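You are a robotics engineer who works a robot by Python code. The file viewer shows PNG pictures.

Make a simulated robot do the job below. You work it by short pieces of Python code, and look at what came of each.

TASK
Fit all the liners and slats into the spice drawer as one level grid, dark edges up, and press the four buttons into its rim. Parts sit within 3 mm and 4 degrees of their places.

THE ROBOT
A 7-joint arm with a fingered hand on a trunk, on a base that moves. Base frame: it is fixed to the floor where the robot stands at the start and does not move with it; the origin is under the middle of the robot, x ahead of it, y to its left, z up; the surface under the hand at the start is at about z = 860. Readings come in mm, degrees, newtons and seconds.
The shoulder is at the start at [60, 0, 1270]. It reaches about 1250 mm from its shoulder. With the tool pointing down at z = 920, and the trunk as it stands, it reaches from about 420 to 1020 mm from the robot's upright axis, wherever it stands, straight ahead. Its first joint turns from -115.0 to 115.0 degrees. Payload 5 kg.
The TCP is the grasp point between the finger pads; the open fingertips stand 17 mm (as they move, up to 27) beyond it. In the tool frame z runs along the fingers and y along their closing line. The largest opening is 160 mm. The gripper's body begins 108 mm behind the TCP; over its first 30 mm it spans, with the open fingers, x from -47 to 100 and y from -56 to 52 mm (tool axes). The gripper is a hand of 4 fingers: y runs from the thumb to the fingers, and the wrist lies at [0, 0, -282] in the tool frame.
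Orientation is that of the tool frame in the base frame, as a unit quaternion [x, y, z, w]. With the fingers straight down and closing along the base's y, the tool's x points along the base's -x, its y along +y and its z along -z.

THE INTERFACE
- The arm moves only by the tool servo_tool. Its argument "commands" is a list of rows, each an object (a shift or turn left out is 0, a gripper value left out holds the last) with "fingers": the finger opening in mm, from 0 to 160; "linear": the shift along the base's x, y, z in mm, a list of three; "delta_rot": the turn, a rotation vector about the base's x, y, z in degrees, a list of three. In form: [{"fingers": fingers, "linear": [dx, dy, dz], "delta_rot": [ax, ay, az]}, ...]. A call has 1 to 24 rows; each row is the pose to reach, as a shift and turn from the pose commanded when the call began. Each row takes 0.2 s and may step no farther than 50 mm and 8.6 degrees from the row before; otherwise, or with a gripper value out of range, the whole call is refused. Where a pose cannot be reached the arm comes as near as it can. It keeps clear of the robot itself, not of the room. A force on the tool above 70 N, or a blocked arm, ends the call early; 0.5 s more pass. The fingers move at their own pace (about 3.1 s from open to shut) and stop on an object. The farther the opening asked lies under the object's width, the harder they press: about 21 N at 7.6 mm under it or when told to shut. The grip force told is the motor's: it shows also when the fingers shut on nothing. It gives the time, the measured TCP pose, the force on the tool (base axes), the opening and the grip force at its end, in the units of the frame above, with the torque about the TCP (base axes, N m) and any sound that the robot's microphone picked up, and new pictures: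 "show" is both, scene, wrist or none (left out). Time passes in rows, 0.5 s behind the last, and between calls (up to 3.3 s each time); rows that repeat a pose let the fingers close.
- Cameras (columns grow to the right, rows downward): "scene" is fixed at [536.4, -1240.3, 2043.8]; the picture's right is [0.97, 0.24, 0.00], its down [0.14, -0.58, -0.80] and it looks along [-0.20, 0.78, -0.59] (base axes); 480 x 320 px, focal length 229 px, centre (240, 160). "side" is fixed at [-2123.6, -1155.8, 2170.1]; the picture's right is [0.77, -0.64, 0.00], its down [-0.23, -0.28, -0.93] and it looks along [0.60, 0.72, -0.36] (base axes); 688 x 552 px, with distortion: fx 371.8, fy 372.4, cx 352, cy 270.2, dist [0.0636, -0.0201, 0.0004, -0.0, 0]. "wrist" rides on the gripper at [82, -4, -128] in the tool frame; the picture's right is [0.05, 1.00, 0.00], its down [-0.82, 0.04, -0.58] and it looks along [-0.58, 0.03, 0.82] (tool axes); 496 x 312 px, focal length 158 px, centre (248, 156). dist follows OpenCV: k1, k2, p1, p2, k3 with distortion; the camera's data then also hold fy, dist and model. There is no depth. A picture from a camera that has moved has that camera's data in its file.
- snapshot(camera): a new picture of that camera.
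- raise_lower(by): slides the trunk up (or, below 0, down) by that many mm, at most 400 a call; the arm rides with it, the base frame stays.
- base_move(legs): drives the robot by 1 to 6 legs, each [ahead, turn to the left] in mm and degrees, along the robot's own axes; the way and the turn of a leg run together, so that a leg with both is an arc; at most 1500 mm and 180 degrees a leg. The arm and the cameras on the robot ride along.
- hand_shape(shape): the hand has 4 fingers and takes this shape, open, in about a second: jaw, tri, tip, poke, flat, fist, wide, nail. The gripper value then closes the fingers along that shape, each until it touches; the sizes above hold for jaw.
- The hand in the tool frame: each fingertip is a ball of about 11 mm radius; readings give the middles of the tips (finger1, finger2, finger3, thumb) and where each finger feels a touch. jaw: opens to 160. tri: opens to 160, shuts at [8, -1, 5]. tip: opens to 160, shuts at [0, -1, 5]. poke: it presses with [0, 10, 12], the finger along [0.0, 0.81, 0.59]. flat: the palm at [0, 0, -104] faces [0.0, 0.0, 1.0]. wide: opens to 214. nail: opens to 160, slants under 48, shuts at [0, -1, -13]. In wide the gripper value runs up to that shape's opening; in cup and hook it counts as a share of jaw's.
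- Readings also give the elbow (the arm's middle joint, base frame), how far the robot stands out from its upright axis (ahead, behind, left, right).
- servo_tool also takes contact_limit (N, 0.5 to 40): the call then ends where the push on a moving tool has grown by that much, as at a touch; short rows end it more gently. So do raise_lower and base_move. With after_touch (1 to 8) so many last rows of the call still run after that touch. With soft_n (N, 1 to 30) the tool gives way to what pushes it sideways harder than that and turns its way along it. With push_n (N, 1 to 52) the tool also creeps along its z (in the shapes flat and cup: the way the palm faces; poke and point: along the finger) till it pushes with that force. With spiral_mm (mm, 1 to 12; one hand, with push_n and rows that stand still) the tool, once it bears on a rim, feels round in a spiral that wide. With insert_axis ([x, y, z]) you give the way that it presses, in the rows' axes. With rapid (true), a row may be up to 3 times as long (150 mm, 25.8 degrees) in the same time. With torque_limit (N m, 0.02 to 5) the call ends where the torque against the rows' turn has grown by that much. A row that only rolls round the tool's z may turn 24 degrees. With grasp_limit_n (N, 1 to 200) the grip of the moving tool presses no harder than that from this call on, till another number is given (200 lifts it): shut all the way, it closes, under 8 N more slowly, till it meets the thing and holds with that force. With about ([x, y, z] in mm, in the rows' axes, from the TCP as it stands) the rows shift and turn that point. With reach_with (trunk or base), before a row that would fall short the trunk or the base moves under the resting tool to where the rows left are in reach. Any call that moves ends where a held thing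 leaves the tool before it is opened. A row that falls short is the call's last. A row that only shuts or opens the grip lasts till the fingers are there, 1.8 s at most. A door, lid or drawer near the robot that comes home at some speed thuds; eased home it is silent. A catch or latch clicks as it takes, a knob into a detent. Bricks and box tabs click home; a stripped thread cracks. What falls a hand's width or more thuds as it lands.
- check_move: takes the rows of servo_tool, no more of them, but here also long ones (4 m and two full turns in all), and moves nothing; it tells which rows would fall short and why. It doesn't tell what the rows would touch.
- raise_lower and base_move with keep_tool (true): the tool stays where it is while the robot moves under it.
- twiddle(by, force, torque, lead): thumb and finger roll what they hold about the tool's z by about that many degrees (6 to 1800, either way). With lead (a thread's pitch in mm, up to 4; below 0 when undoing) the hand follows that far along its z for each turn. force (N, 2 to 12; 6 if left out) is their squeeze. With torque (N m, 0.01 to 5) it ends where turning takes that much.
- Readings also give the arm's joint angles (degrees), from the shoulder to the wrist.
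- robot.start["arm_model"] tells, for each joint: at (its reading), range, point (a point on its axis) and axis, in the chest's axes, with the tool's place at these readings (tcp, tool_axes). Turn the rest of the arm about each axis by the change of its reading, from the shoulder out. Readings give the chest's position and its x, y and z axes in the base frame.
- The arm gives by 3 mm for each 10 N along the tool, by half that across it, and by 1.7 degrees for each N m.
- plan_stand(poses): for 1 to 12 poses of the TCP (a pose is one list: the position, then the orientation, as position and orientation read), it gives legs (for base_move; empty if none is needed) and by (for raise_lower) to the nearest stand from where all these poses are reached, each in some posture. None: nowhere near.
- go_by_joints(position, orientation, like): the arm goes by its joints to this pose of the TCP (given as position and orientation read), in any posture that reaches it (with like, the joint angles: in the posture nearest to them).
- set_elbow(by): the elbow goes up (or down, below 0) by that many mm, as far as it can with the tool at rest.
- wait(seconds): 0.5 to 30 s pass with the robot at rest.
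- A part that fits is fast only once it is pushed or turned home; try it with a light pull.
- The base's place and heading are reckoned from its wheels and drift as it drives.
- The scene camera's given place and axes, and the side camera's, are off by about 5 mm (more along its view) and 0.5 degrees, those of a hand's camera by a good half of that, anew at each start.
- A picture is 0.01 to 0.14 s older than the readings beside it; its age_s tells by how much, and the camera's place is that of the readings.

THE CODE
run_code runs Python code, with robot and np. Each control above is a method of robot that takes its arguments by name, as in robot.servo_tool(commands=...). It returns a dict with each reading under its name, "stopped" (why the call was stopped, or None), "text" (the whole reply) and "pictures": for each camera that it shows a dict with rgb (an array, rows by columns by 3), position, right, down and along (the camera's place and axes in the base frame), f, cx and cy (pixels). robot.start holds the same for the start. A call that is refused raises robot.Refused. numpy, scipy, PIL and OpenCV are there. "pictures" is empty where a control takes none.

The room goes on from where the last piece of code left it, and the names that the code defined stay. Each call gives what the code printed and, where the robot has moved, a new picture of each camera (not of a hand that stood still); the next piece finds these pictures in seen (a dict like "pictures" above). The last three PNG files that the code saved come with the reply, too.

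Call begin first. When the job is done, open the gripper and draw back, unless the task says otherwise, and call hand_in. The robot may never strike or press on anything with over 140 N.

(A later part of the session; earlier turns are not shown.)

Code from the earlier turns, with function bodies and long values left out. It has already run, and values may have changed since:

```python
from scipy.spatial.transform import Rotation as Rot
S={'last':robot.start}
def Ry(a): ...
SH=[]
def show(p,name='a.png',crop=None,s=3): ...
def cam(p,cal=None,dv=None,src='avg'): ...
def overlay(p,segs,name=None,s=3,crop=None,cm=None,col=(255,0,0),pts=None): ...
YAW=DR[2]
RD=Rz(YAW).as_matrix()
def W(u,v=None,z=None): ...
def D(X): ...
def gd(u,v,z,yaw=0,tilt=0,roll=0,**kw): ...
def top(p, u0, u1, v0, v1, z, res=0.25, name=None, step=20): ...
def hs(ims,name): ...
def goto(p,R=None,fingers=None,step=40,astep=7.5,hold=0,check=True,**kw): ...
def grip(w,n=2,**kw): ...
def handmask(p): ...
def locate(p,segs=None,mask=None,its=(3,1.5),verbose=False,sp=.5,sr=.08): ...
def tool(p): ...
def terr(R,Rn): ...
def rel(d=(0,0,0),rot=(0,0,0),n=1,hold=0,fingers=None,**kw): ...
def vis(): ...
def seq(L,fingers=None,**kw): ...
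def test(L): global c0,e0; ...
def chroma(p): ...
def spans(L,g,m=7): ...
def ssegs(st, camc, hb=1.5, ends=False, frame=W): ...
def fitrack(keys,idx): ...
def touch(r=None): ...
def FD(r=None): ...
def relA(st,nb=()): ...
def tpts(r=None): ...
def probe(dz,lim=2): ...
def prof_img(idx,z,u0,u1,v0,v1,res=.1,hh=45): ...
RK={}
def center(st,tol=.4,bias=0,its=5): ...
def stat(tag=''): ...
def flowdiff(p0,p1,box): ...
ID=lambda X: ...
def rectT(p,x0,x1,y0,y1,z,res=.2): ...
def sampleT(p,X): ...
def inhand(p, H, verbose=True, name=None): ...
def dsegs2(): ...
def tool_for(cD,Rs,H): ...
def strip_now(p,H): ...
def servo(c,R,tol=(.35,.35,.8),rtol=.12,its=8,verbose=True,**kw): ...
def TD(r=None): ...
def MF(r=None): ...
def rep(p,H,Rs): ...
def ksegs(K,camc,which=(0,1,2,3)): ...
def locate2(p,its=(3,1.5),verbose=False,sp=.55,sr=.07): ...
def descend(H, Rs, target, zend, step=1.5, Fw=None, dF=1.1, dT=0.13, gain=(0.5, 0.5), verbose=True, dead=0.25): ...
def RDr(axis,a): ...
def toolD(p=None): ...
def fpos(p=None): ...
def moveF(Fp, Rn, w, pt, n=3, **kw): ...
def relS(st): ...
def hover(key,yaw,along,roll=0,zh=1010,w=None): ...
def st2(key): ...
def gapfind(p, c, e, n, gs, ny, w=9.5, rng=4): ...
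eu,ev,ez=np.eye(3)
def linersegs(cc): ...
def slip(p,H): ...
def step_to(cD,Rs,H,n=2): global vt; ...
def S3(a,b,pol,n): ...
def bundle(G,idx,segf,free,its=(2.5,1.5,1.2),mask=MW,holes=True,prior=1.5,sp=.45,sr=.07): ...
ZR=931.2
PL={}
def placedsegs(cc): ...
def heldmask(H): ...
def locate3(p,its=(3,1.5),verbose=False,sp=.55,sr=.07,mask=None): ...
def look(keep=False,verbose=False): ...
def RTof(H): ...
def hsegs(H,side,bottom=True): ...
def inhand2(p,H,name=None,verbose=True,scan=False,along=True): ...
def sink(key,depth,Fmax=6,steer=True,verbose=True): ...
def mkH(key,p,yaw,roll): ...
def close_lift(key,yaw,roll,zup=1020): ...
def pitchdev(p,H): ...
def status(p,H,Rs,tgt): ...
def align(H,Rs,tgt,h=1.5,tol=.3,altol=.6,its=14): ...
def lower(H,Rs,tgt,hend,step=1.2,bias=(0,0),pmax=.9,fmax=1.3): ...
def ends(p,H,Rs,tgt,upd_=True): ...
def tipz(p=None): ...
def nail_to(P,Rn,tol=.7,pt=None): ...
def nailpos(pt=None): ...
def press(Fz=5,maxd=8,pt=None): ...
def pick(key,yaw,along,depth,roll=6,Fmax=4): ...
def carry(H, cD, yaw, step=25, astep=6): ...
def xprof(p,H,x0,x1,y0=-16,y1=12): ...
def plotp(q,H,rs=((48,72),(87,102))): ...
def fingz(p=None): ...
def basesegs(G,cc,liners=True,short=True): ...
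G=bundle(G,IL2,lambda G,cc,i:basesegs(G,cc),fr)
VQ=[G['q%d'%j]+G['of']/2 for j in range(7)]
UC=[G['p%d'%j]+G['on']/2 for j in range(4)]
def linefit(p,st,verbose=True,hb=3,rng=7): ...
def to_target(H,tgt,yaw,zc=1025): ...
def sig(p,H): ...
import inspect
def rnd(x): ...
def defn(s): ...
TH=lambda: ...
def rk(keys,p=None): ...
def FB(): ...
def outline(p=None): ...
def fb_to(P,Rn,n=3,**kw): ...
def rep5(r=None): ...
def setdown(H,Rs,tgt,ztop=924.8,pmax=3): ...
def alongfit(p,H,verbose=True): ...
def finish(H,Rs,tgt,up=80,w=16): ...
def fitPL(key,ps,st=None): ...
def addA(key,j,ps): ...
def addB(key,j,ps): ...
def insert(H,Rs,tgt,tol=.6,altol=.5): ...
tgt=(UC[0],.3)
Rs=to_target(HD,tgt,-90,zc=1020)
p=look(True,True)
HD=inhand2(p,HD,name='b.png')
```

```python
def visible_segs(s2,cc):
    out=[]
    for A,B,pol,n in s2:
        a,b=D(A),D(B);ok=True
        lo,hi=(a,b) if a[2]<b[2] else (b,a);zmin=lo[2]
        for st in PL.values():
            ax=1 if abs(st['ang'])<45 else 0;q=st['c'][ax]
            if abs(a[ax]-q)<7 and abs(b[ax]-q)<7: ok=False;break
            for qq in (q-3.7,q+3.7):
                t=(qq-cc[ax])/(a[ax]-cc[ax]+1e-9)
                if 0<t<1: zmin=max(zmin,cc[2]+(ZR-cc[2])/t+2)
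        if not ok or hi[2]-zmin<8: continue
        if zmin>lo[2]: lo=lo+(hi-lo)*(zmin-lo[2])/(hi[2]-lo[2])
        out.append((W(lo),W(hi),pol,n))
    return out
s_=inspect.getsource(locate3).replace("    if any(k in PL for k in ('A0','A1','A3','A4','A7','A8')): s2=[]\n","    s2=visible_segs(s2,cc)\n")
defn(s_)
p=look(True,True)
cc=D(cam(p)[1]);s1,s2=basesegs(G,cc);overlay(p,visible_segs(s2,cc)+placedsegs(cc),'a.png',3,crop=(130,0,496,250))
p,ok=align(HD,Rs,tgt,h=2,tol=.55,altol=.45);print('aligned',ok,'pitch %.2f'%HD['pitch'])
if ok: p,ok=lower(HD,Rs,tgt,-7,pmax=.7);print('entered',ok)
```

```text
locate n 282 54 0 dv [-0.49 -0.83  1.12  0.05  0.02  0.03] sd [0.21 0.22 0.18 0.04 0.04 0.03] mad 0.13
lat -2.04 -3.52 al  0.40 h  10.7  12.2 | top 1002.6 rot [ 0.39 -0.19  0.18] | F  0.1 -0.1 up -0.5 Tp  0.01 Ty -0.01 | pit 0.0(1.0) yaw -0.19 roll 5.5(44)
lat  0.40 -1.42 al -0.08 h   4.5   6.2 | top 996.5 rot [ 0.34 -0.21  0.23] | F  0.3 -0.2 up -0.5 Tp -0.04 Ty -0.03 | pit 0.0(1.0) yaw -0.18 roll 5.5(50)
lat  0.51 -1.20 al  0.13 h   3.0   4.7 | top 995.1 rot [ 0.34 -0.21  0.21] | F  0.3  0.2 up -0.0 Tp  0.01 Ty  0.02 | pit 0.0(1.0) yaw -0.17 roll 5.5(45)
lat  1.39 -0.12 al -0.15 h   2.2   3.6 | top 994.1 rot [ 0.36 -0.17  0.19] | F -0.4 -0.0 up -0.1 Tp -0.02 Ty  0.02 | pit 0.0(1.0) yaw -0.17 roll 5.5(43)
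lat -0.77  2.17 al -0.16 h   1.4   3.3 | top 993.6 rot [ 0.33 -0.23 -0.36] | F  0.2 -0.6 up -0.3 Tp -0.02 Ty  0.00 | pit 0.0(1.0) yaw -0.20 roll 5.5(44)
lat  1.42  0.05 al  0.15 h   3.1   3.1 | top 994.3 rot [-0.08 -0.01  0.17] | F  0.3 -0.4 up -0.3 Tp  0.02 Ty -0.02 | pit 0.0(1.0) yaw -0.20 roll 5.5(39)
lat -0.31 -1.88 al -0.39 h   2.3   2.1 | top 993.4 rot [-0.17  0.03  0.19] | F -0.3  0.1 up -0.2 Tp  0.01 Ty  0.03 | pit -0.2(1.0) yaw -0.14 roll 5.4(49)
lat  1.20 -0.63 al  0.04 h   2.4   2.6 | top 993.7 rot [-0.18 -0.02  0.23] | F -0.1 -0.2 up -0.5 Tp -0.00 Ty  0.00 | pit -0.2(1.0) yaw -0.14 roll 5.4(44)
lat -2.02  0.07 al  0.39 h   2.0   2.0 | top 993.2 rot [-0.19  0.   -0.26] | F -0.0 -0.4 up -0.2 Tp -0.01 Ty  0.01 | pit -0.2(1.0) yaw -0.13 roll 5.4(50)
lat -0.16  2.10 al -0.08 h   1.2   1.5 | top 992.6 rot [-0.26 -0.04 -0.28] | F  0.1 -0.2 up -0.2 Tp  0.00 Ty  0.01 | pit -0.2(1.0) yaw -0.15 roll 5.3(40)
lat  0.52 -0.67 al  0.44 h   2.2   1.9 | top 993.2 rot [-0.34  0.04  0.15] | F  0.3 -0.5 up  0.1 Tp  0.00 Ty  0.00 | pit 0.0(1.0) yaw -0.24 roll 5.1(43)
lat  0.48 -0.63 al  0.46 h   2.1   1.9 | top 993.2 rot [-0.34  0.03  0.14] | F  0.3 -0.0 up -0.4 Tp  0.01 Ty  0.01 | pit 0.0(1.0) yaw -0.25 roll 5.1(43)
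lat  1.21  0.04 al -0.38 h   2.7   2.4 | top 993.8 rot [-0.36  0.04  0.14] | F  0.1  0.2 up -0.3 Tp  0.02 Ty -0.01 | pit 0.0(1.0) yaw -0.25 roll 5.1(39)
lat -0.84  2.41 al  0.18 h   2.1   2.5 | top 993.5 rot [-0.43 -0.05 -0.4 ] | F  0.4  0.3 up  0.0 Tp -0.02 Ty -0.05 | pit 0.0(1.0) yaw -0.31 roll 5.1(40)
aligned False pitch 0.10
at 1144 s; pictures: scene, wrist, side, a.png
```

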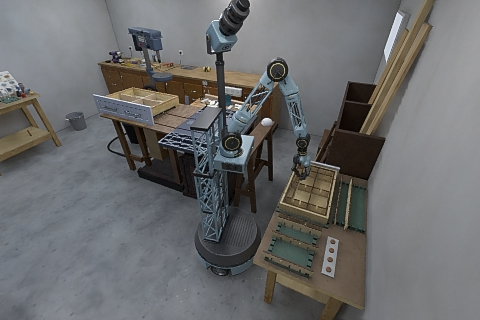

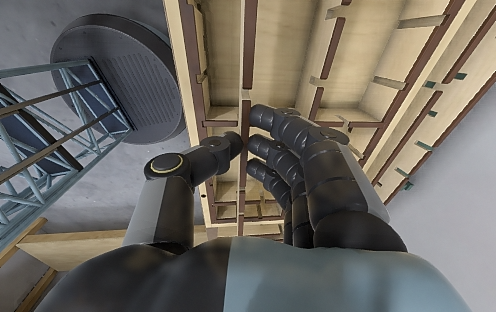

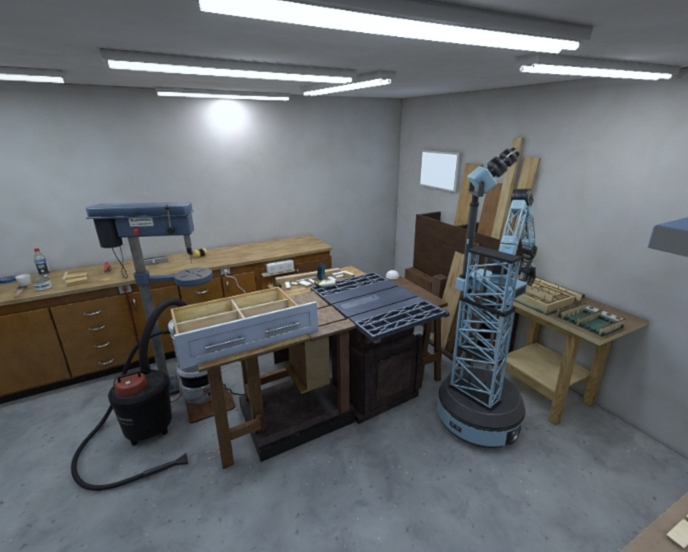

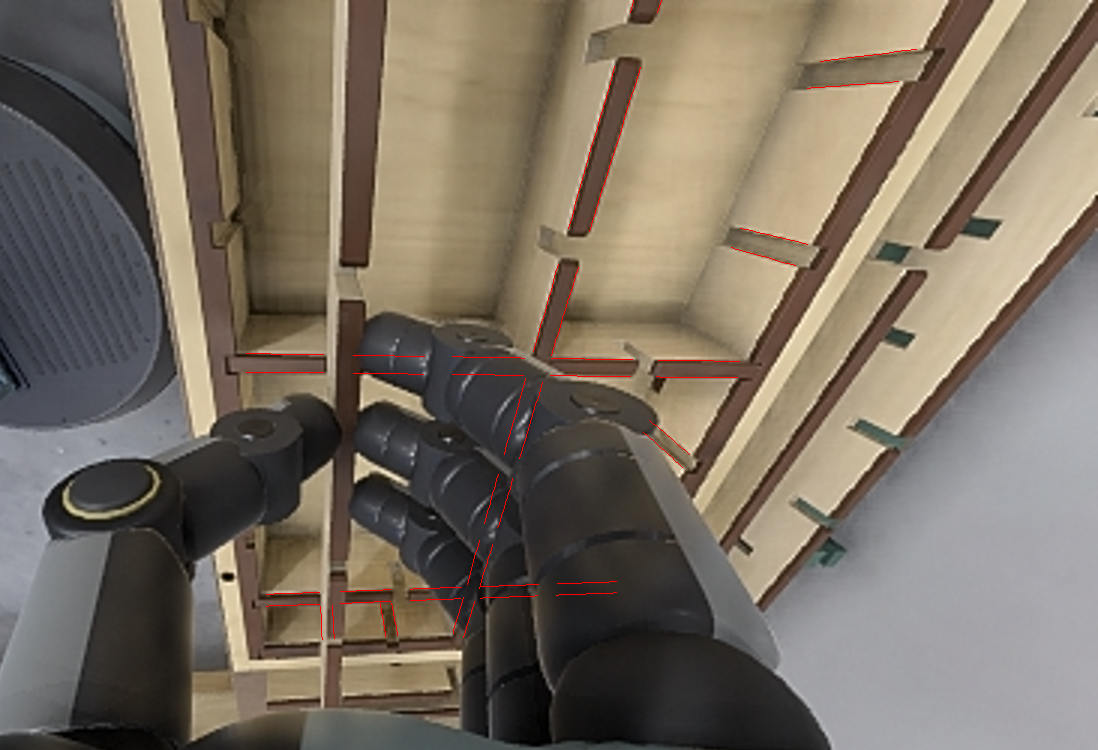

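```python
def enter2(H,Rs,tgt,pit=.6,its=40):
    Rt_=RD.T@Rs.as_matrix();Rp=Rs*Ry(pit);pd0=0
    for k in range(its):
        p=look();e,c,R,F,T,pd=status(p,H,Rs,tgt)
        if abs(pd)>.45 and e[:,2].min()>1:
            H['pitch']+=.7*pd;H['ref']=sig(p,H);continue
        if abs(pd)>.9 or H['wt']-F[2]>1.6: print('CATCH');return p,False
        if e[:,2].max()<-6: break
        er=-terr(R,Rp)@Rt_;al=e[:,1].mean()
        j=1 if e[1,2]>-4 else 0;lat=e[j,0];h=e[j,2]
        rot=np.where(np.abs(er)>[.6,.25,.27],er*[1,1,.8],0) if e[1,2]>.5 else np.zeros(3)
        good=abs(lat)<.55 and (abs(al)<.55 or j==0) and not rot.any()
        dz=min(h-2,6) if h>3.5 else (1.3 if (good or (h<-2 and abs(lat)<1.1)) else 0)
        if rot.any() and h<2: dz=h-3
        dl=-lat*(.6 if j==1 else .35)*(abs(lat)>.3)
        da=-al*.6*(abs(al)>.35)
        if j==0 and abs(F[0])>1: da=np.clip(F[0]*.2,-.6,.6)
        d=Rt_[:,1]*dl+Rt_[:,0]*da-ez*dz+np.cross(Rt_@np.radians(rot*[1,1,0]),-(Rt_[:,2]*62))
        rel(d,Rt_@rot,n=1+int(np.linalg.norm(d)/4),hold=3)
    else: return p,False
    er=-terr(R,Rs)@Rt_;rot=np.array([0,er[1],0]);rel(np.cross(Rt_@np.radians(rot),-(Rt_[:,2]*55))-ez*1.5,Rt_@rot,n=2,hold=3)
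    p=look();status(p,H,Rs,tgt);return p,True
print(np.degrees(Rot.from_matrix(Ry(.6).as_matrix()).as_rotvec()),Ry(.6).apply([-231,0,0]))
p,ok=enter2(HD,Rs,tgt);print(ok);show(p,'a.png',(110,0,390,250),3)
```

```text
[0.  0.6 0. ] [-230.99    0.      2.42]
lat  0.40 -0.26 al -0.16 h   2.5   2.9 | top 993.9 rot [-0.43 -0.06  0.08] | F  0.6 -0.4 up -0.7 Tp -0.01 Ty -0.01 | pit 0.0(1.0) yaw -0.31 roll 5.1(41)
lat -0.64 -1.26 al -0.08 h   3.7   0.7 | top 993.4 rot [-0.22  0.38  0.08] | F -0.1 -0.2 up -0.4 Tp -0.02 Ty  0.01 | pit 0.0(1.0) yaw -0.31 roll 5.0(52)
lat -0.72 -1.27 al  0.06 h   3.8   0.6 | top 993.4 rot [-0.21  0.39  0.07] | F  0.3  0.2 up -0.0 Tp  0.00 Ty  0.03 | pit 0.0(1.0) yaw -0.32 roll 5.0(54)
lat  0.80 -0.73 al  0.70 h   3.1   0.0 | top 992.8 rot [-0.18  0.38  0.19] | F  0.1  0.1 up  0.0 Tp  0.03 Ty  0.00 | pit 0.0(1.0) yaw -0.20 roll 5.1(49)
lat  1.48 -0.35 al -0.05 h   3.5   0.5 | top 993.2 rot [-0.19  0.37  0.23] | F  0.2 -0.1 up  0.0 Tp -0.04 Ty  0.01 | pit 0.0(1.0) yaw -0.19 roll 5.1(46)
lat  1.52 -0.07 al  0.09 h   2.0  -1.0 | top 991.7 rot [-0.17  0.37  0.2 ] | F  0.5  0.0 up -0.2 Tp  0.02 Ty  0.02 | pit 0.0(1.0) yaw -0.19 roll 5.1(45)
lat  2.85  0.53 al  0.61 h   0.6  -2.6 | top 990.2 rot [-0.16  0.39  0.29] | F -0.1 -0.1 up -0.4 Tp -0.03 Ty  0.01 | pit -0.2(1.0) yaw -0.10 roll 5.1(39)
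lat  1.78 -0.12 al -0.38 h  -0.7  -3.8 | top 988.9 rot [-0.15  0.38  0.23] | F  0.1  0.3 up -0.2 Tp -0.01 Ty  0.02 | pit 0.0(1.0) yaw -0.15 roll 5.1(45)
lat  1.37 -0.66 al -0.39 h  -1.9  -5.1 | top 987.7 rot [-0.17  0.4   0.25] | F  0.2  0.0 up -0.1 Tp -0.01 Ty  0.00 | pit 0.0(1.0) yaw -0.15 roll 5.1(44)
lat  1.42 -0.66 al -0.40 h  -1.9  -5.1 | top 987.7 rot [-0.18  0.4   0.26] | F -0.2 -0.2 up -0.5 Tp -0.01 Ty  0.00 | pit 0.0(1.0) yaw -0.14 roll 5.1(44)
lat  0.35 -1.03 al -0.72 h  -1.5  -4.6 | top 988.1 rot [-0.26  0.38  0.17] | F -0.2 -0.3 up -0.3 Tp -0.02 Ty -0.02 | pit 0.0(1.0) yaw -0.20 roll 5.0(51)
lat -0.09 -0.98 al  0.38 h  -3.1  -6.1 | top 986.6 rot [-0.29  0.37  0.11] | F  0.0 -0.0 up -0.3 Tp  0.00 Ty -0.01 | pit 0.0(1.0) yaw -0.25 roll 5.0(49)
lat  0.72 -0.95 al -0.35 h  -4.6  -7.7 | top 985.1 rot [-0.22  0.39  0.21] | F  0.2  0.1 up -0.3 Tp -0.00 Ty -0.01 | pit 0.0(1.0) yaw -0.18 roll 5.0(46)
lat -0.41 -0.92 al -0.56 h  -5.6  -8.7 | top 984.0 rot [-0.31  0.38  0.06] | F -0.0 -0.1 up  0.1 Tp -0.04 Ty -0.03 | pit 0.0(1.0) yaw -0.29 roll 4.9(49)
lat  0.01 -1.00 al -0.28 h  -6.8  -9.9 | top 982.8 rot [-0.29  0.38  0.12] | F  0.0  0.1 up -0.8 Tp -0.03 Ty -0.02 | pit 0.0(1.0) yaw -0.24 roll 5.0(49)
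lat -0.21 -0.82 al  1.06 h  -7.9 -11.1 | top 981.7 rot [-0.27  0.4   0.07] | F  0.2  0.1 up -0.2 Tp -0.01 Ty -0.05 | pit -0.2(1.0) yaw -0.28 roll 5.0(51)
True
at 1158 s; pictures: scene, wrist, side, a.png
```

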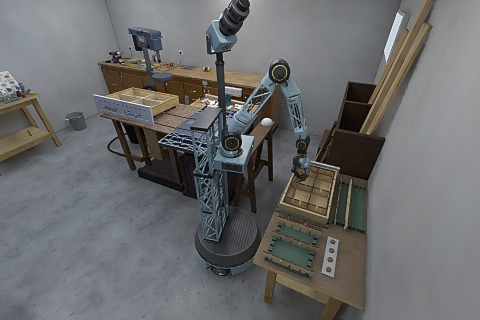

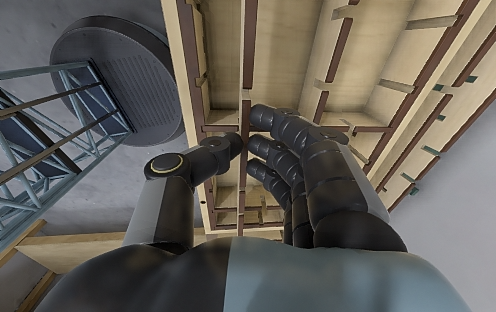

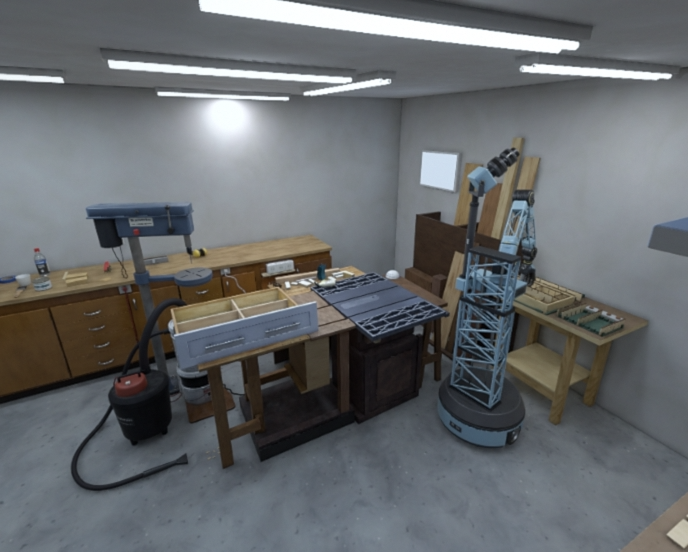

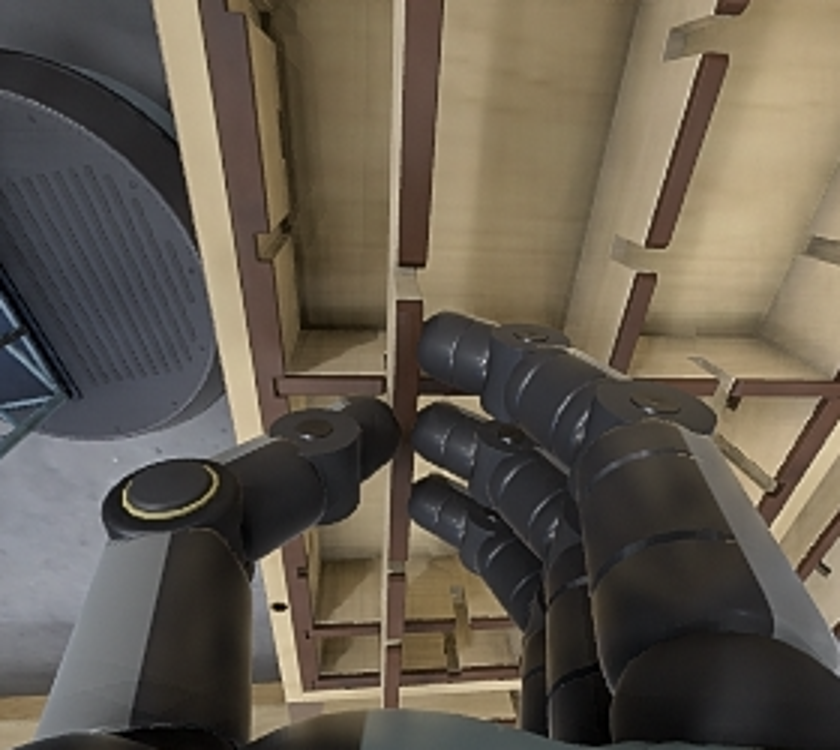

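```python
def level(H,Rs,tgt,its=3):
    Rt_=RD.T@Rs.as_matrix()
    for k in range(its):
        p=look();e,c,R,F,T,pd=status(p,H,Rs,tgt);er=-terr(R,Rs)@Rt_
        if abs(er[1])<.2: break
        rot=np.array([0,er[1]*.7,0]);rel(np.cross(Rt_@np.radians(rot),-(Rt_[:,2]*50))-ez*1.5-Rt_[:,0]*e[:,1].mean()*.5,Rt_@rot,n=2,hold=3)
level(HD,Rs,tgt)
p,ok=finish(HD,Rs,tgt,up=100);show(p,'a.png',None,2)
```

```text
lat -0.21 -0.82 al  1.06 h  -7.9 -11.1 | top 981.7 rot [-0.27  0.4   0.07] | F  0.2  0.1 up -0.2 Tp -0.01 Ty -0.05 | pit -0.2(1.0) yaw -0.28 roll 5.0(53)
lat  0.50 -0.70 al -0.14 h -11.4 -11.1 | top 980.0 rot [-0.19 -0.04  0.15] | F -0.0 -0.0 up -0.5 Tp  0.00 Ty  0.02 | pit -0.2(0.9) yaw -0.17 roll 5.3(44)
lat  0.51 -0.72 al -0.13 h -11.4 -11.1 | top 980.0 rot [-0.18 -0.04  0.15] | F -0.0 -0.0 up -0.5 Tp  0.00 Ty  0.02 | pit -0.2(0.9) yaw -0.17 roll 5.3(50)
lat -0.40 -0.83 al -0.28 h -14.3 -13.7 | top 977.2 rot [-0.4  -0.06  0.05] | F  0.2  0.8 up -0.3 Tp -0.01 Ty -0.01 | pit -0.2(0.9) yaw -0.25 roll 5.1(53)
lat  0.38 -0.61 al -0.71 h -18.5 -18.3 | top 972.8 rot [-0.2  -0.03  0.12] | F  0.4  0.0 up -0.6 Tp -0.03 Ty  0.00 | pit -0.2(0.9) yaw -0.21 roll 5.3(50)
lat -0.09 -0.54 al -0.82 h -21.7 -21.7 | top 969.5 rot [-0.22 -0.    0.06] | F  0.1 -0.2 up -0.1 Tp -0.04 Ty  0.00 | pit -0.2(0.9) yaw -0.24 roll 5.2(49)
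lat  0.07 -0.48 al -0.60 h -25.9 -25.5 | top 965.5 rot [-0.07 -0.05  0.07] | F  0.0 -0.3 up -0.3 Tp -0.04 Ty  0.02 | pit 0.5(0.9) yaw -0.30 roll 5.4(56)
lat  0.04 -0.61 al  0.01 h -29.3 -28.6 | top 962.2 rot [-0.15 -0.1   0.08] | F -0.6  0.1 up -0.5 Tp -0.04 Ty -0.01 | pit 0.3(0.9) yaw -0.28 roll 5.3(54)
lat  0.16 -0.51 al  0.18 h -32.2 -31.5 | top 959.3 rot [-0.09 -0.09  0.08] | F -2.7 -0.3 up  1.6 Tp -0.09 Ty -0.04 | pit -0.2(1.0) yaw -0.27 roll 5.4(51)
lat  0.28 -0.53 al -0.07 h -34.6 -34.1 | top 956.8 rot [ 0.   -0.06  0.1 ] | F -2.0  0.2 up  1.0 Tp -0.05 Ty  0.02 | pit 0.3(0.9) yaw -0.24 roll 5.4(53)
lat  0.59 -0.85 al -0.90 h -37.5 -38.4 | top 953.3 rot [0.07 0.11 0.18] | F -2.5  0.2 up  1.7 Tp  0.13 Ty  0.05 | pit 0.9(0.7) yaw -0.23 roll 5.5(49)
lat  0.42 -0.53 al -0.37 h -42.0 -41.9 | top 949.2 rot [-0.09 -0.01  0.12] | F  0.4 -0.5 up -0.5 Tp  0.02 Ty -0.02 | pit -0.2(1.0) yaw -0.15 roll 5.3(50)
True tip z 932.6308423495203
 [-80.24  -2.08 952.6 ] w 16.4 gf 0.0 T [0.01, 0.02, 0.01] ['mean force: [0.09, 0.08, -0.2]', 'touch: [-, -, -, [-1.4, -22.3, 18.5]]'] 
locate n 281 65 0 dv [-0.15 -0.06  0.96  0.05  0.14 -0.02] sd [0.31 0.27 0.22 0.05 0.06 0.03] mad 0.13
at 1173 s; pictures: scene, wrist, side, a.png
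```

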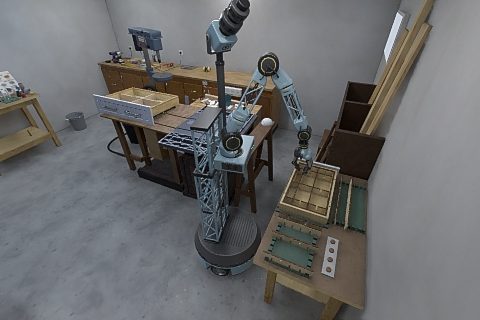

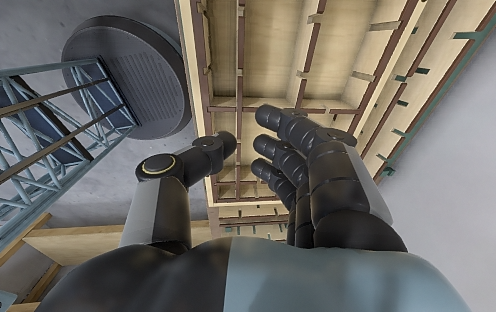

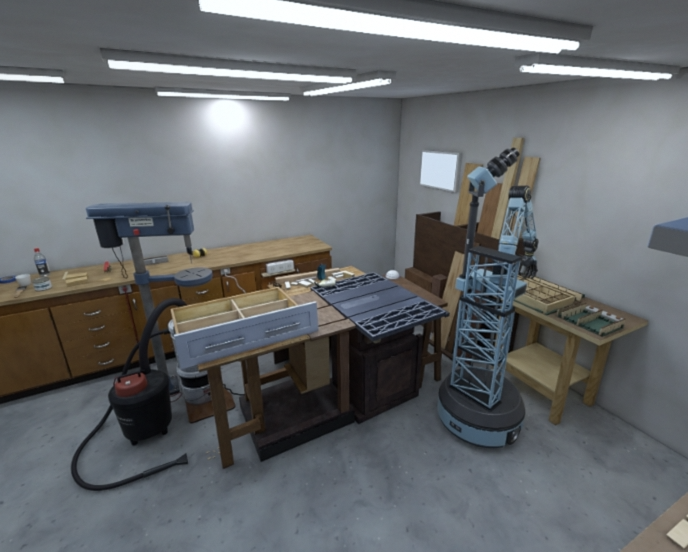

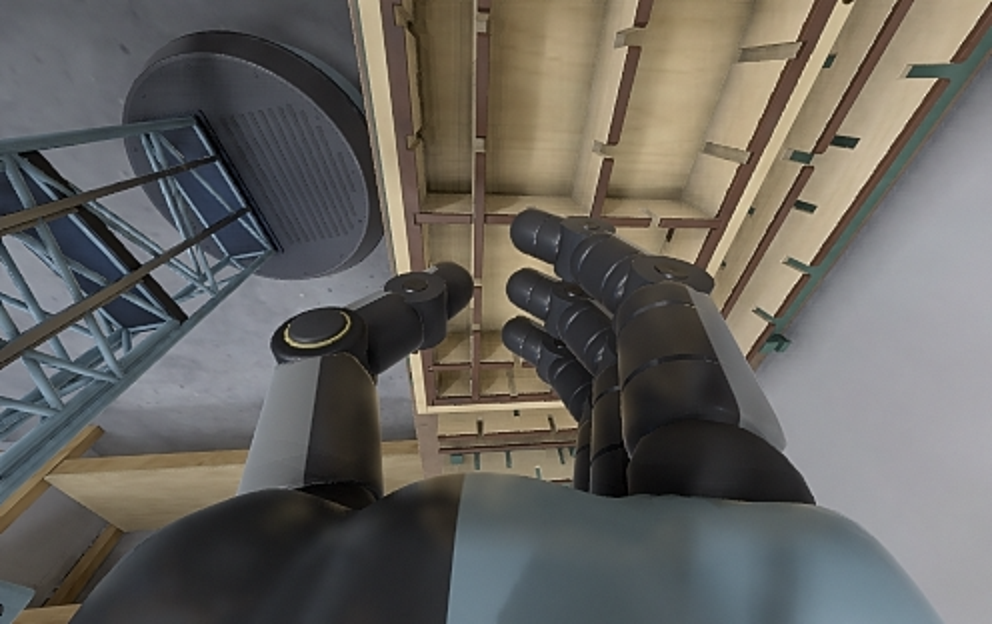

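```python
p0=p
gd(60,120,1060,-180,hold=2);pa=look(True,True)
gd(60,-130,1060,-180,hold=2);pb=look(True,True)
hs([top(pa,-155,140,-30,260,931.2,.45,step=20),top(pb,-155,140,-260,30,931.2,.45,step=20)],'a.png')
show(pb,'b.png',None,2);print(S['last']['joint angles'])
addB('B3',0,[p0]);print(PL['B3']['c'])
for q in (pa,pb):
    st=PL.pop('B3');fitPL('B3',[q],st);PL['B3']=st;print(D(cam(q)[1]))
```

```text
locate n 576 30 3 dv [-0.15 -0.65 -0.35  0.02 -0.15  0.03] sd [0.19 0.19 0.14 0.03 0.04 0.01] mad 0.11
locate n 570 39 3 dv [-0.71 -0.1  -0.11  0.1  -0.05  0.11] sd [0.18 0.16 0.15 0.02 0.03 0.01] mad 0.11
[-21.2, 36.2, -39.5, 111.9, 33.3, 43.6, 63.4]
B3 offset -0.39 angle 0.07 n [78] mad 0.29
[-80.64  -0.   931.2 ]
B3 offset -0.40 angle -0.11 n [19] mad 0.07
[ 141.92  119.53 1193.39]
B3 offset -2.37 angle 0.54 n [24] mad 0.17
[ 142.45 -128.29 1191.58]
at 1178 s; pictures: scene, wrist, side, a.png, b.png
```

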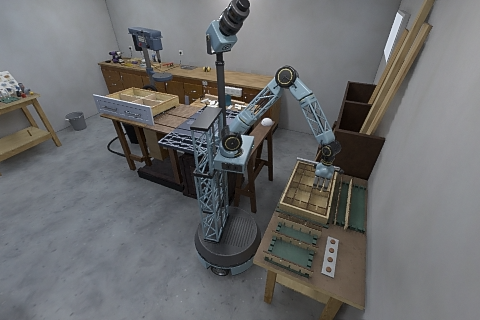

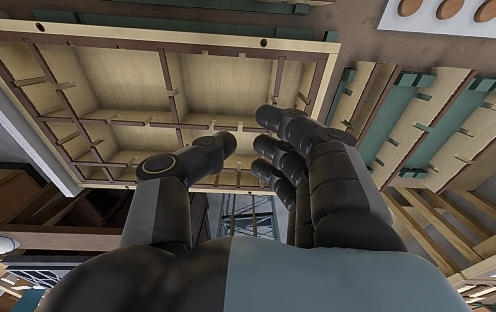

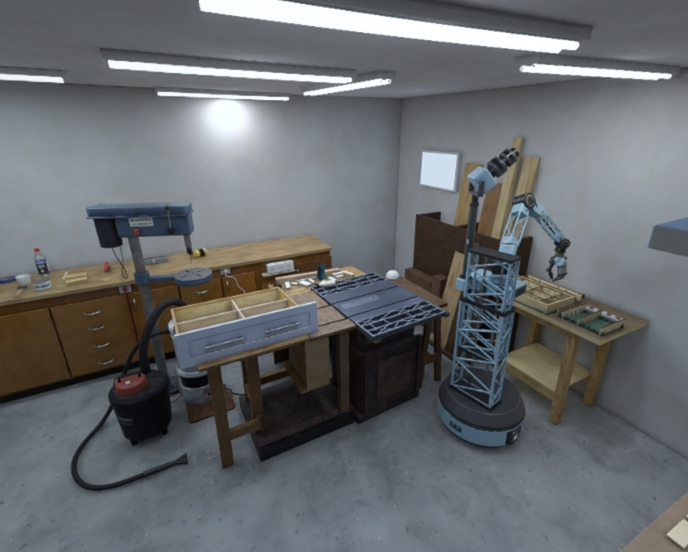

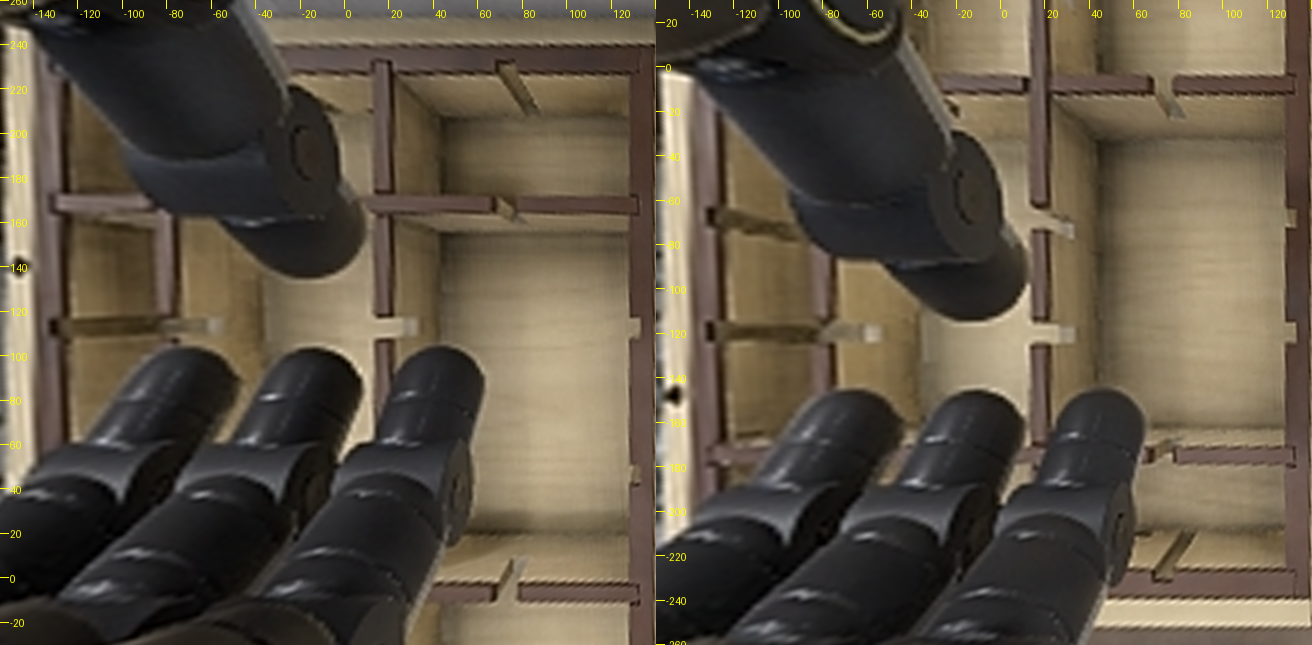

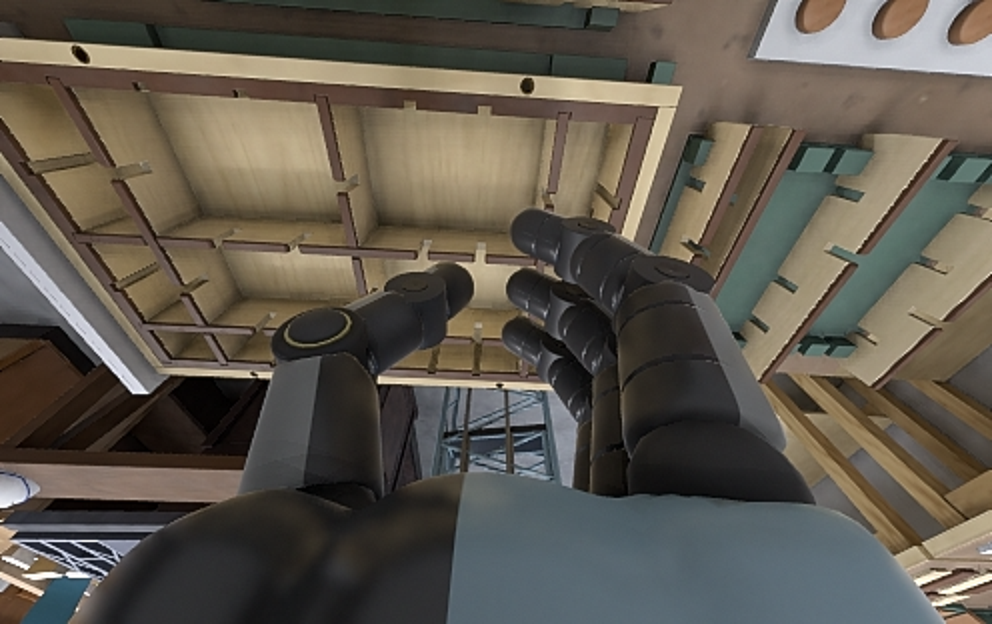

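```python
gd(0,-319,1030,-180,hold=1);p=look();rk(['A0','A1'],p);print([RK[k]['c'][1].round(1) for k in ('A0','A1')])
pick('A0',-180,-5.5,3,roll=7)
HD=close_lift('A0',-180,7,zup=1030);HD['rmin']=3.5;HD['ref']=sig(SH[-1],HD);print(HD['wt'],HD['gaps'],HD['bg']);o=alongfit(SH[-1],HD)
```

```text
[np.float64(-319.8), np.float64(-350.6)]
centred off -0.30 [  -7.16 -320.15  945.5 ] line [-0.1  0.   0. ]
ori err [-0.02  0.03  0.21] along [2.16 0.   0.  ]
centred off 0.14 [  -5.57 -318.81  937.76] line [0.8 0.  0. ]
off 0.23 [  -3.45 -319.07  921.66] 0.4 [ 0.1 -0.  -0.2] 9.9 [None, None, None, None]
off -0.12 [  -3.45 -319.12  921.41] 0.7 [-0.4 -0.2 -0. ] 7.4 [[4.3, 4.9], [3.9, 4.7], [4.5, 5.0], [-4.8, 5.2]]
off -0.01 [  -3.45 -319.11  921.36] 0.6 [ 0.  -0.3 -0.1] 7.2 [[4.8, 3.7], [3.6, 4.3], [3.4, 5.9], [-3.7, 4.3]]
[ 0.1 -0.1 -0.3] 7.2 [[4.0, 4.0], [3.7, 3.6], [4.2, 5.1], [-3.9, 4.1]]
[ 0.  -0.4 -0.6] 7.2 [[4.8, 4.0], [4.1, 3.5], [4.0, 4.5], [-4.1, 3.5]]
 [  -5.28 -319.16 1029.4 ] w 7.0 gf 20.8 T [-0.01, 0.0, 0.0] ['mean force: [0.09, 0.2, -0.39]', 'touch: [[29.6, 4.2, 4.5], [0.6, 4.1, 4.0], [-29.9, 4.6, 5.2], [-0.3, -3.9, 4.0]]'] 
in hand c [3.94 0.54 1.07] yaw 0.21 roll 6.89 (57) gaps [[-72.1, 1.0, 56.9], [33.8, 1.9, 40.2]]
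0.39 [np.float64(-72.1), np.float64(33.8)] [np.float64(81.7), np.float64(-16.1)]
along (gap, offset, width, strength) [[33.8, 1.32, 9.35, 39.94]]
at 1201 s; pictures: scene, wrist, side, b.png, a.png
```

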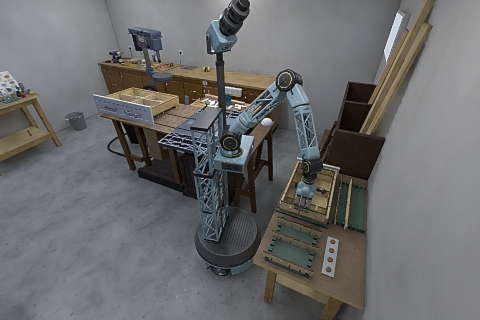

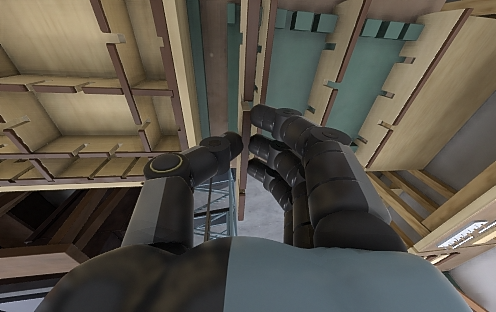

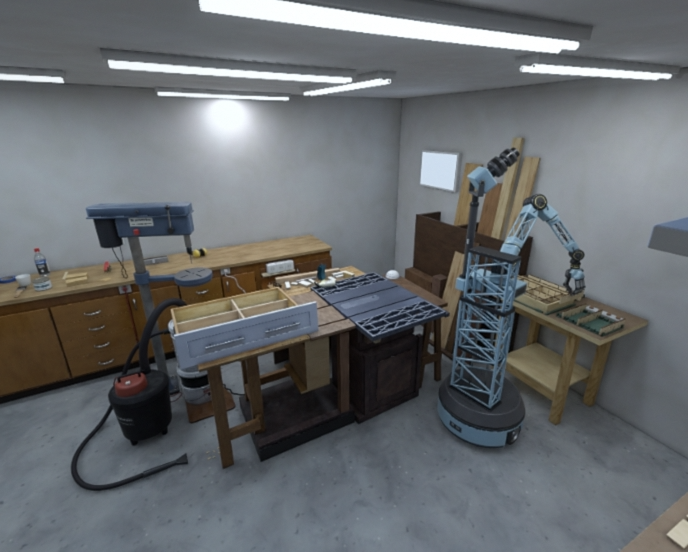

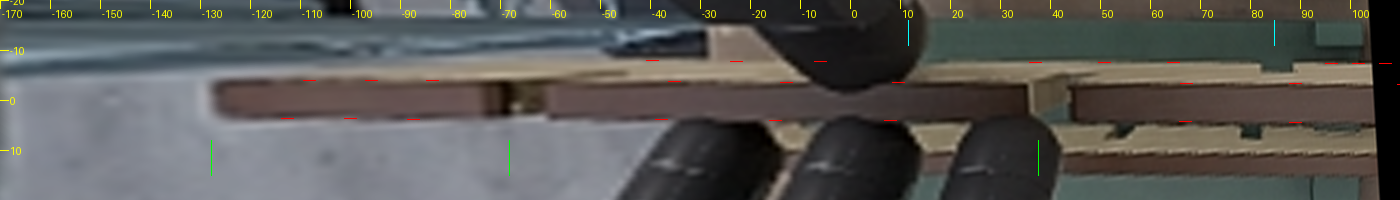

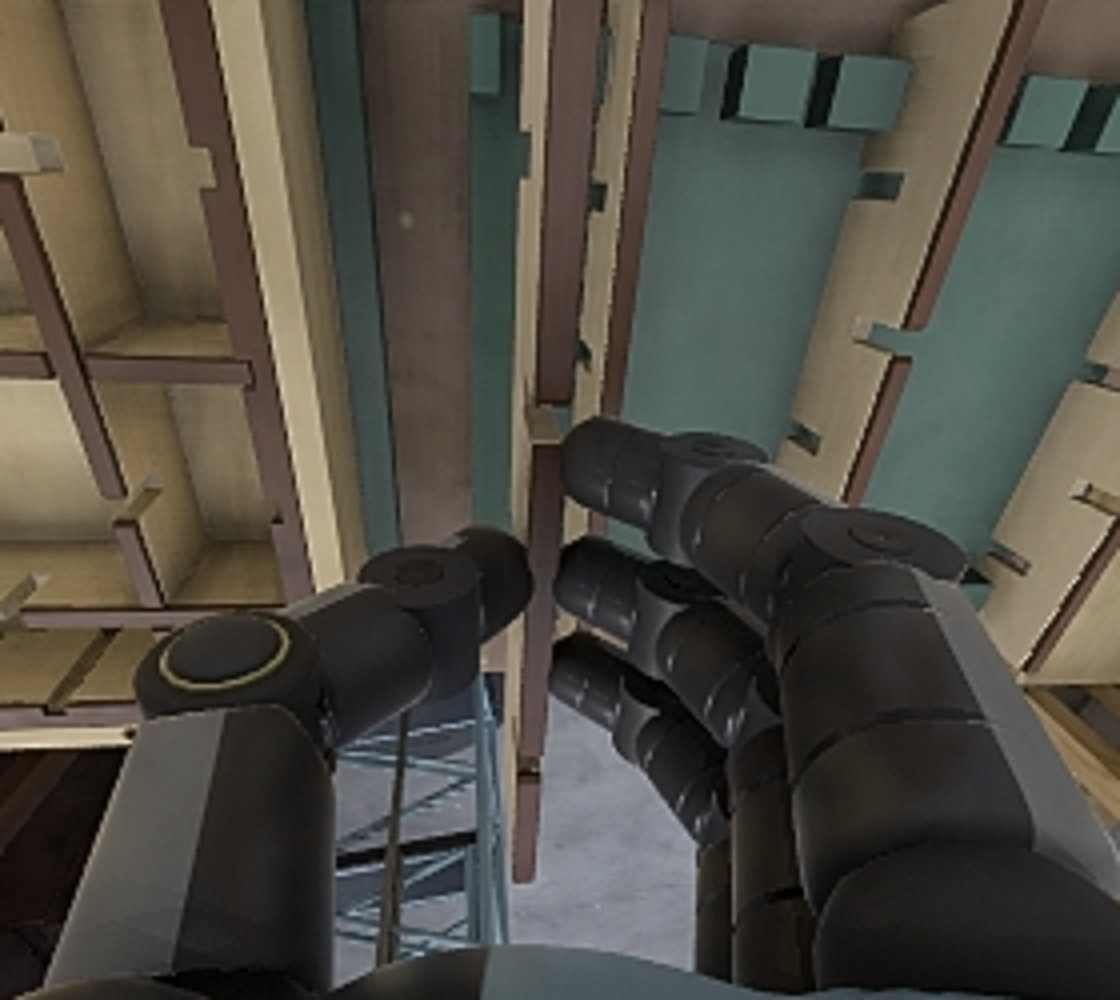

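```python
HD['c'][0]=5.2;HD['pitch']=-.35;S['H']=HD
tgt=(.6,VQ[2])
Rs=to_target(HD,tgt,0,zc=1030)
p=look(True,True);HD=inhand2(p,HD,name='b.png');S['H']=HD;HD['ref']=sig(p,HD);o=alongfit(p,HD)
e,c,R,F,T,pd=status(p,HD,Rs,tgt);show(p,'a.png',None,2)
Rd=RD.T@R;print('top notches at u',[(c+Rd@[g,0,0])[0].round(1) for g in HD['gaps']],'bottom',[(c+Rd@[g,0,60])[0].round(1) for g in HD['bg']])
```

```text
joints [20.8, 30.0, 17.2, 119.9, -2.7, 31.0, -82.5] elbow [447.2, -87.3, 1680.2]
locate n 460 36 0 dv [-0.57 -1.34  0.7   0.12 -0.03  0.07] sd [0.13 0.18 0.08 0.03 0.03 0.01] mad 0.13
in hand c [5.2  0.6  1.07] yaw 0.19 roll 6.64 (10) gaps [[-72.1, 0.6, 23.0], [33.8, 0.8, 83.0]]
along (gap, offset, width, strength) [[33.8, 0.02, 9.25, 60.9]]
lat -0.62  1.39 al  1.26 h  13.2  13.5 | top 1004.6 rot [-0.1  -0.06 -0.44] | F  0.2 -0.2 up -0.4 Tp -0.01 Ty  0.02 | pit 0.0(1.0) yaw 0.18 roll 6.6(9)
top notches at u [np.float64(71.4), np.float64(-34.5)] bottom [np.float64(-82.4), np.float64(15.4)]
at 1210 s; pictures: scene, wrist, side, b.png, a.png
```

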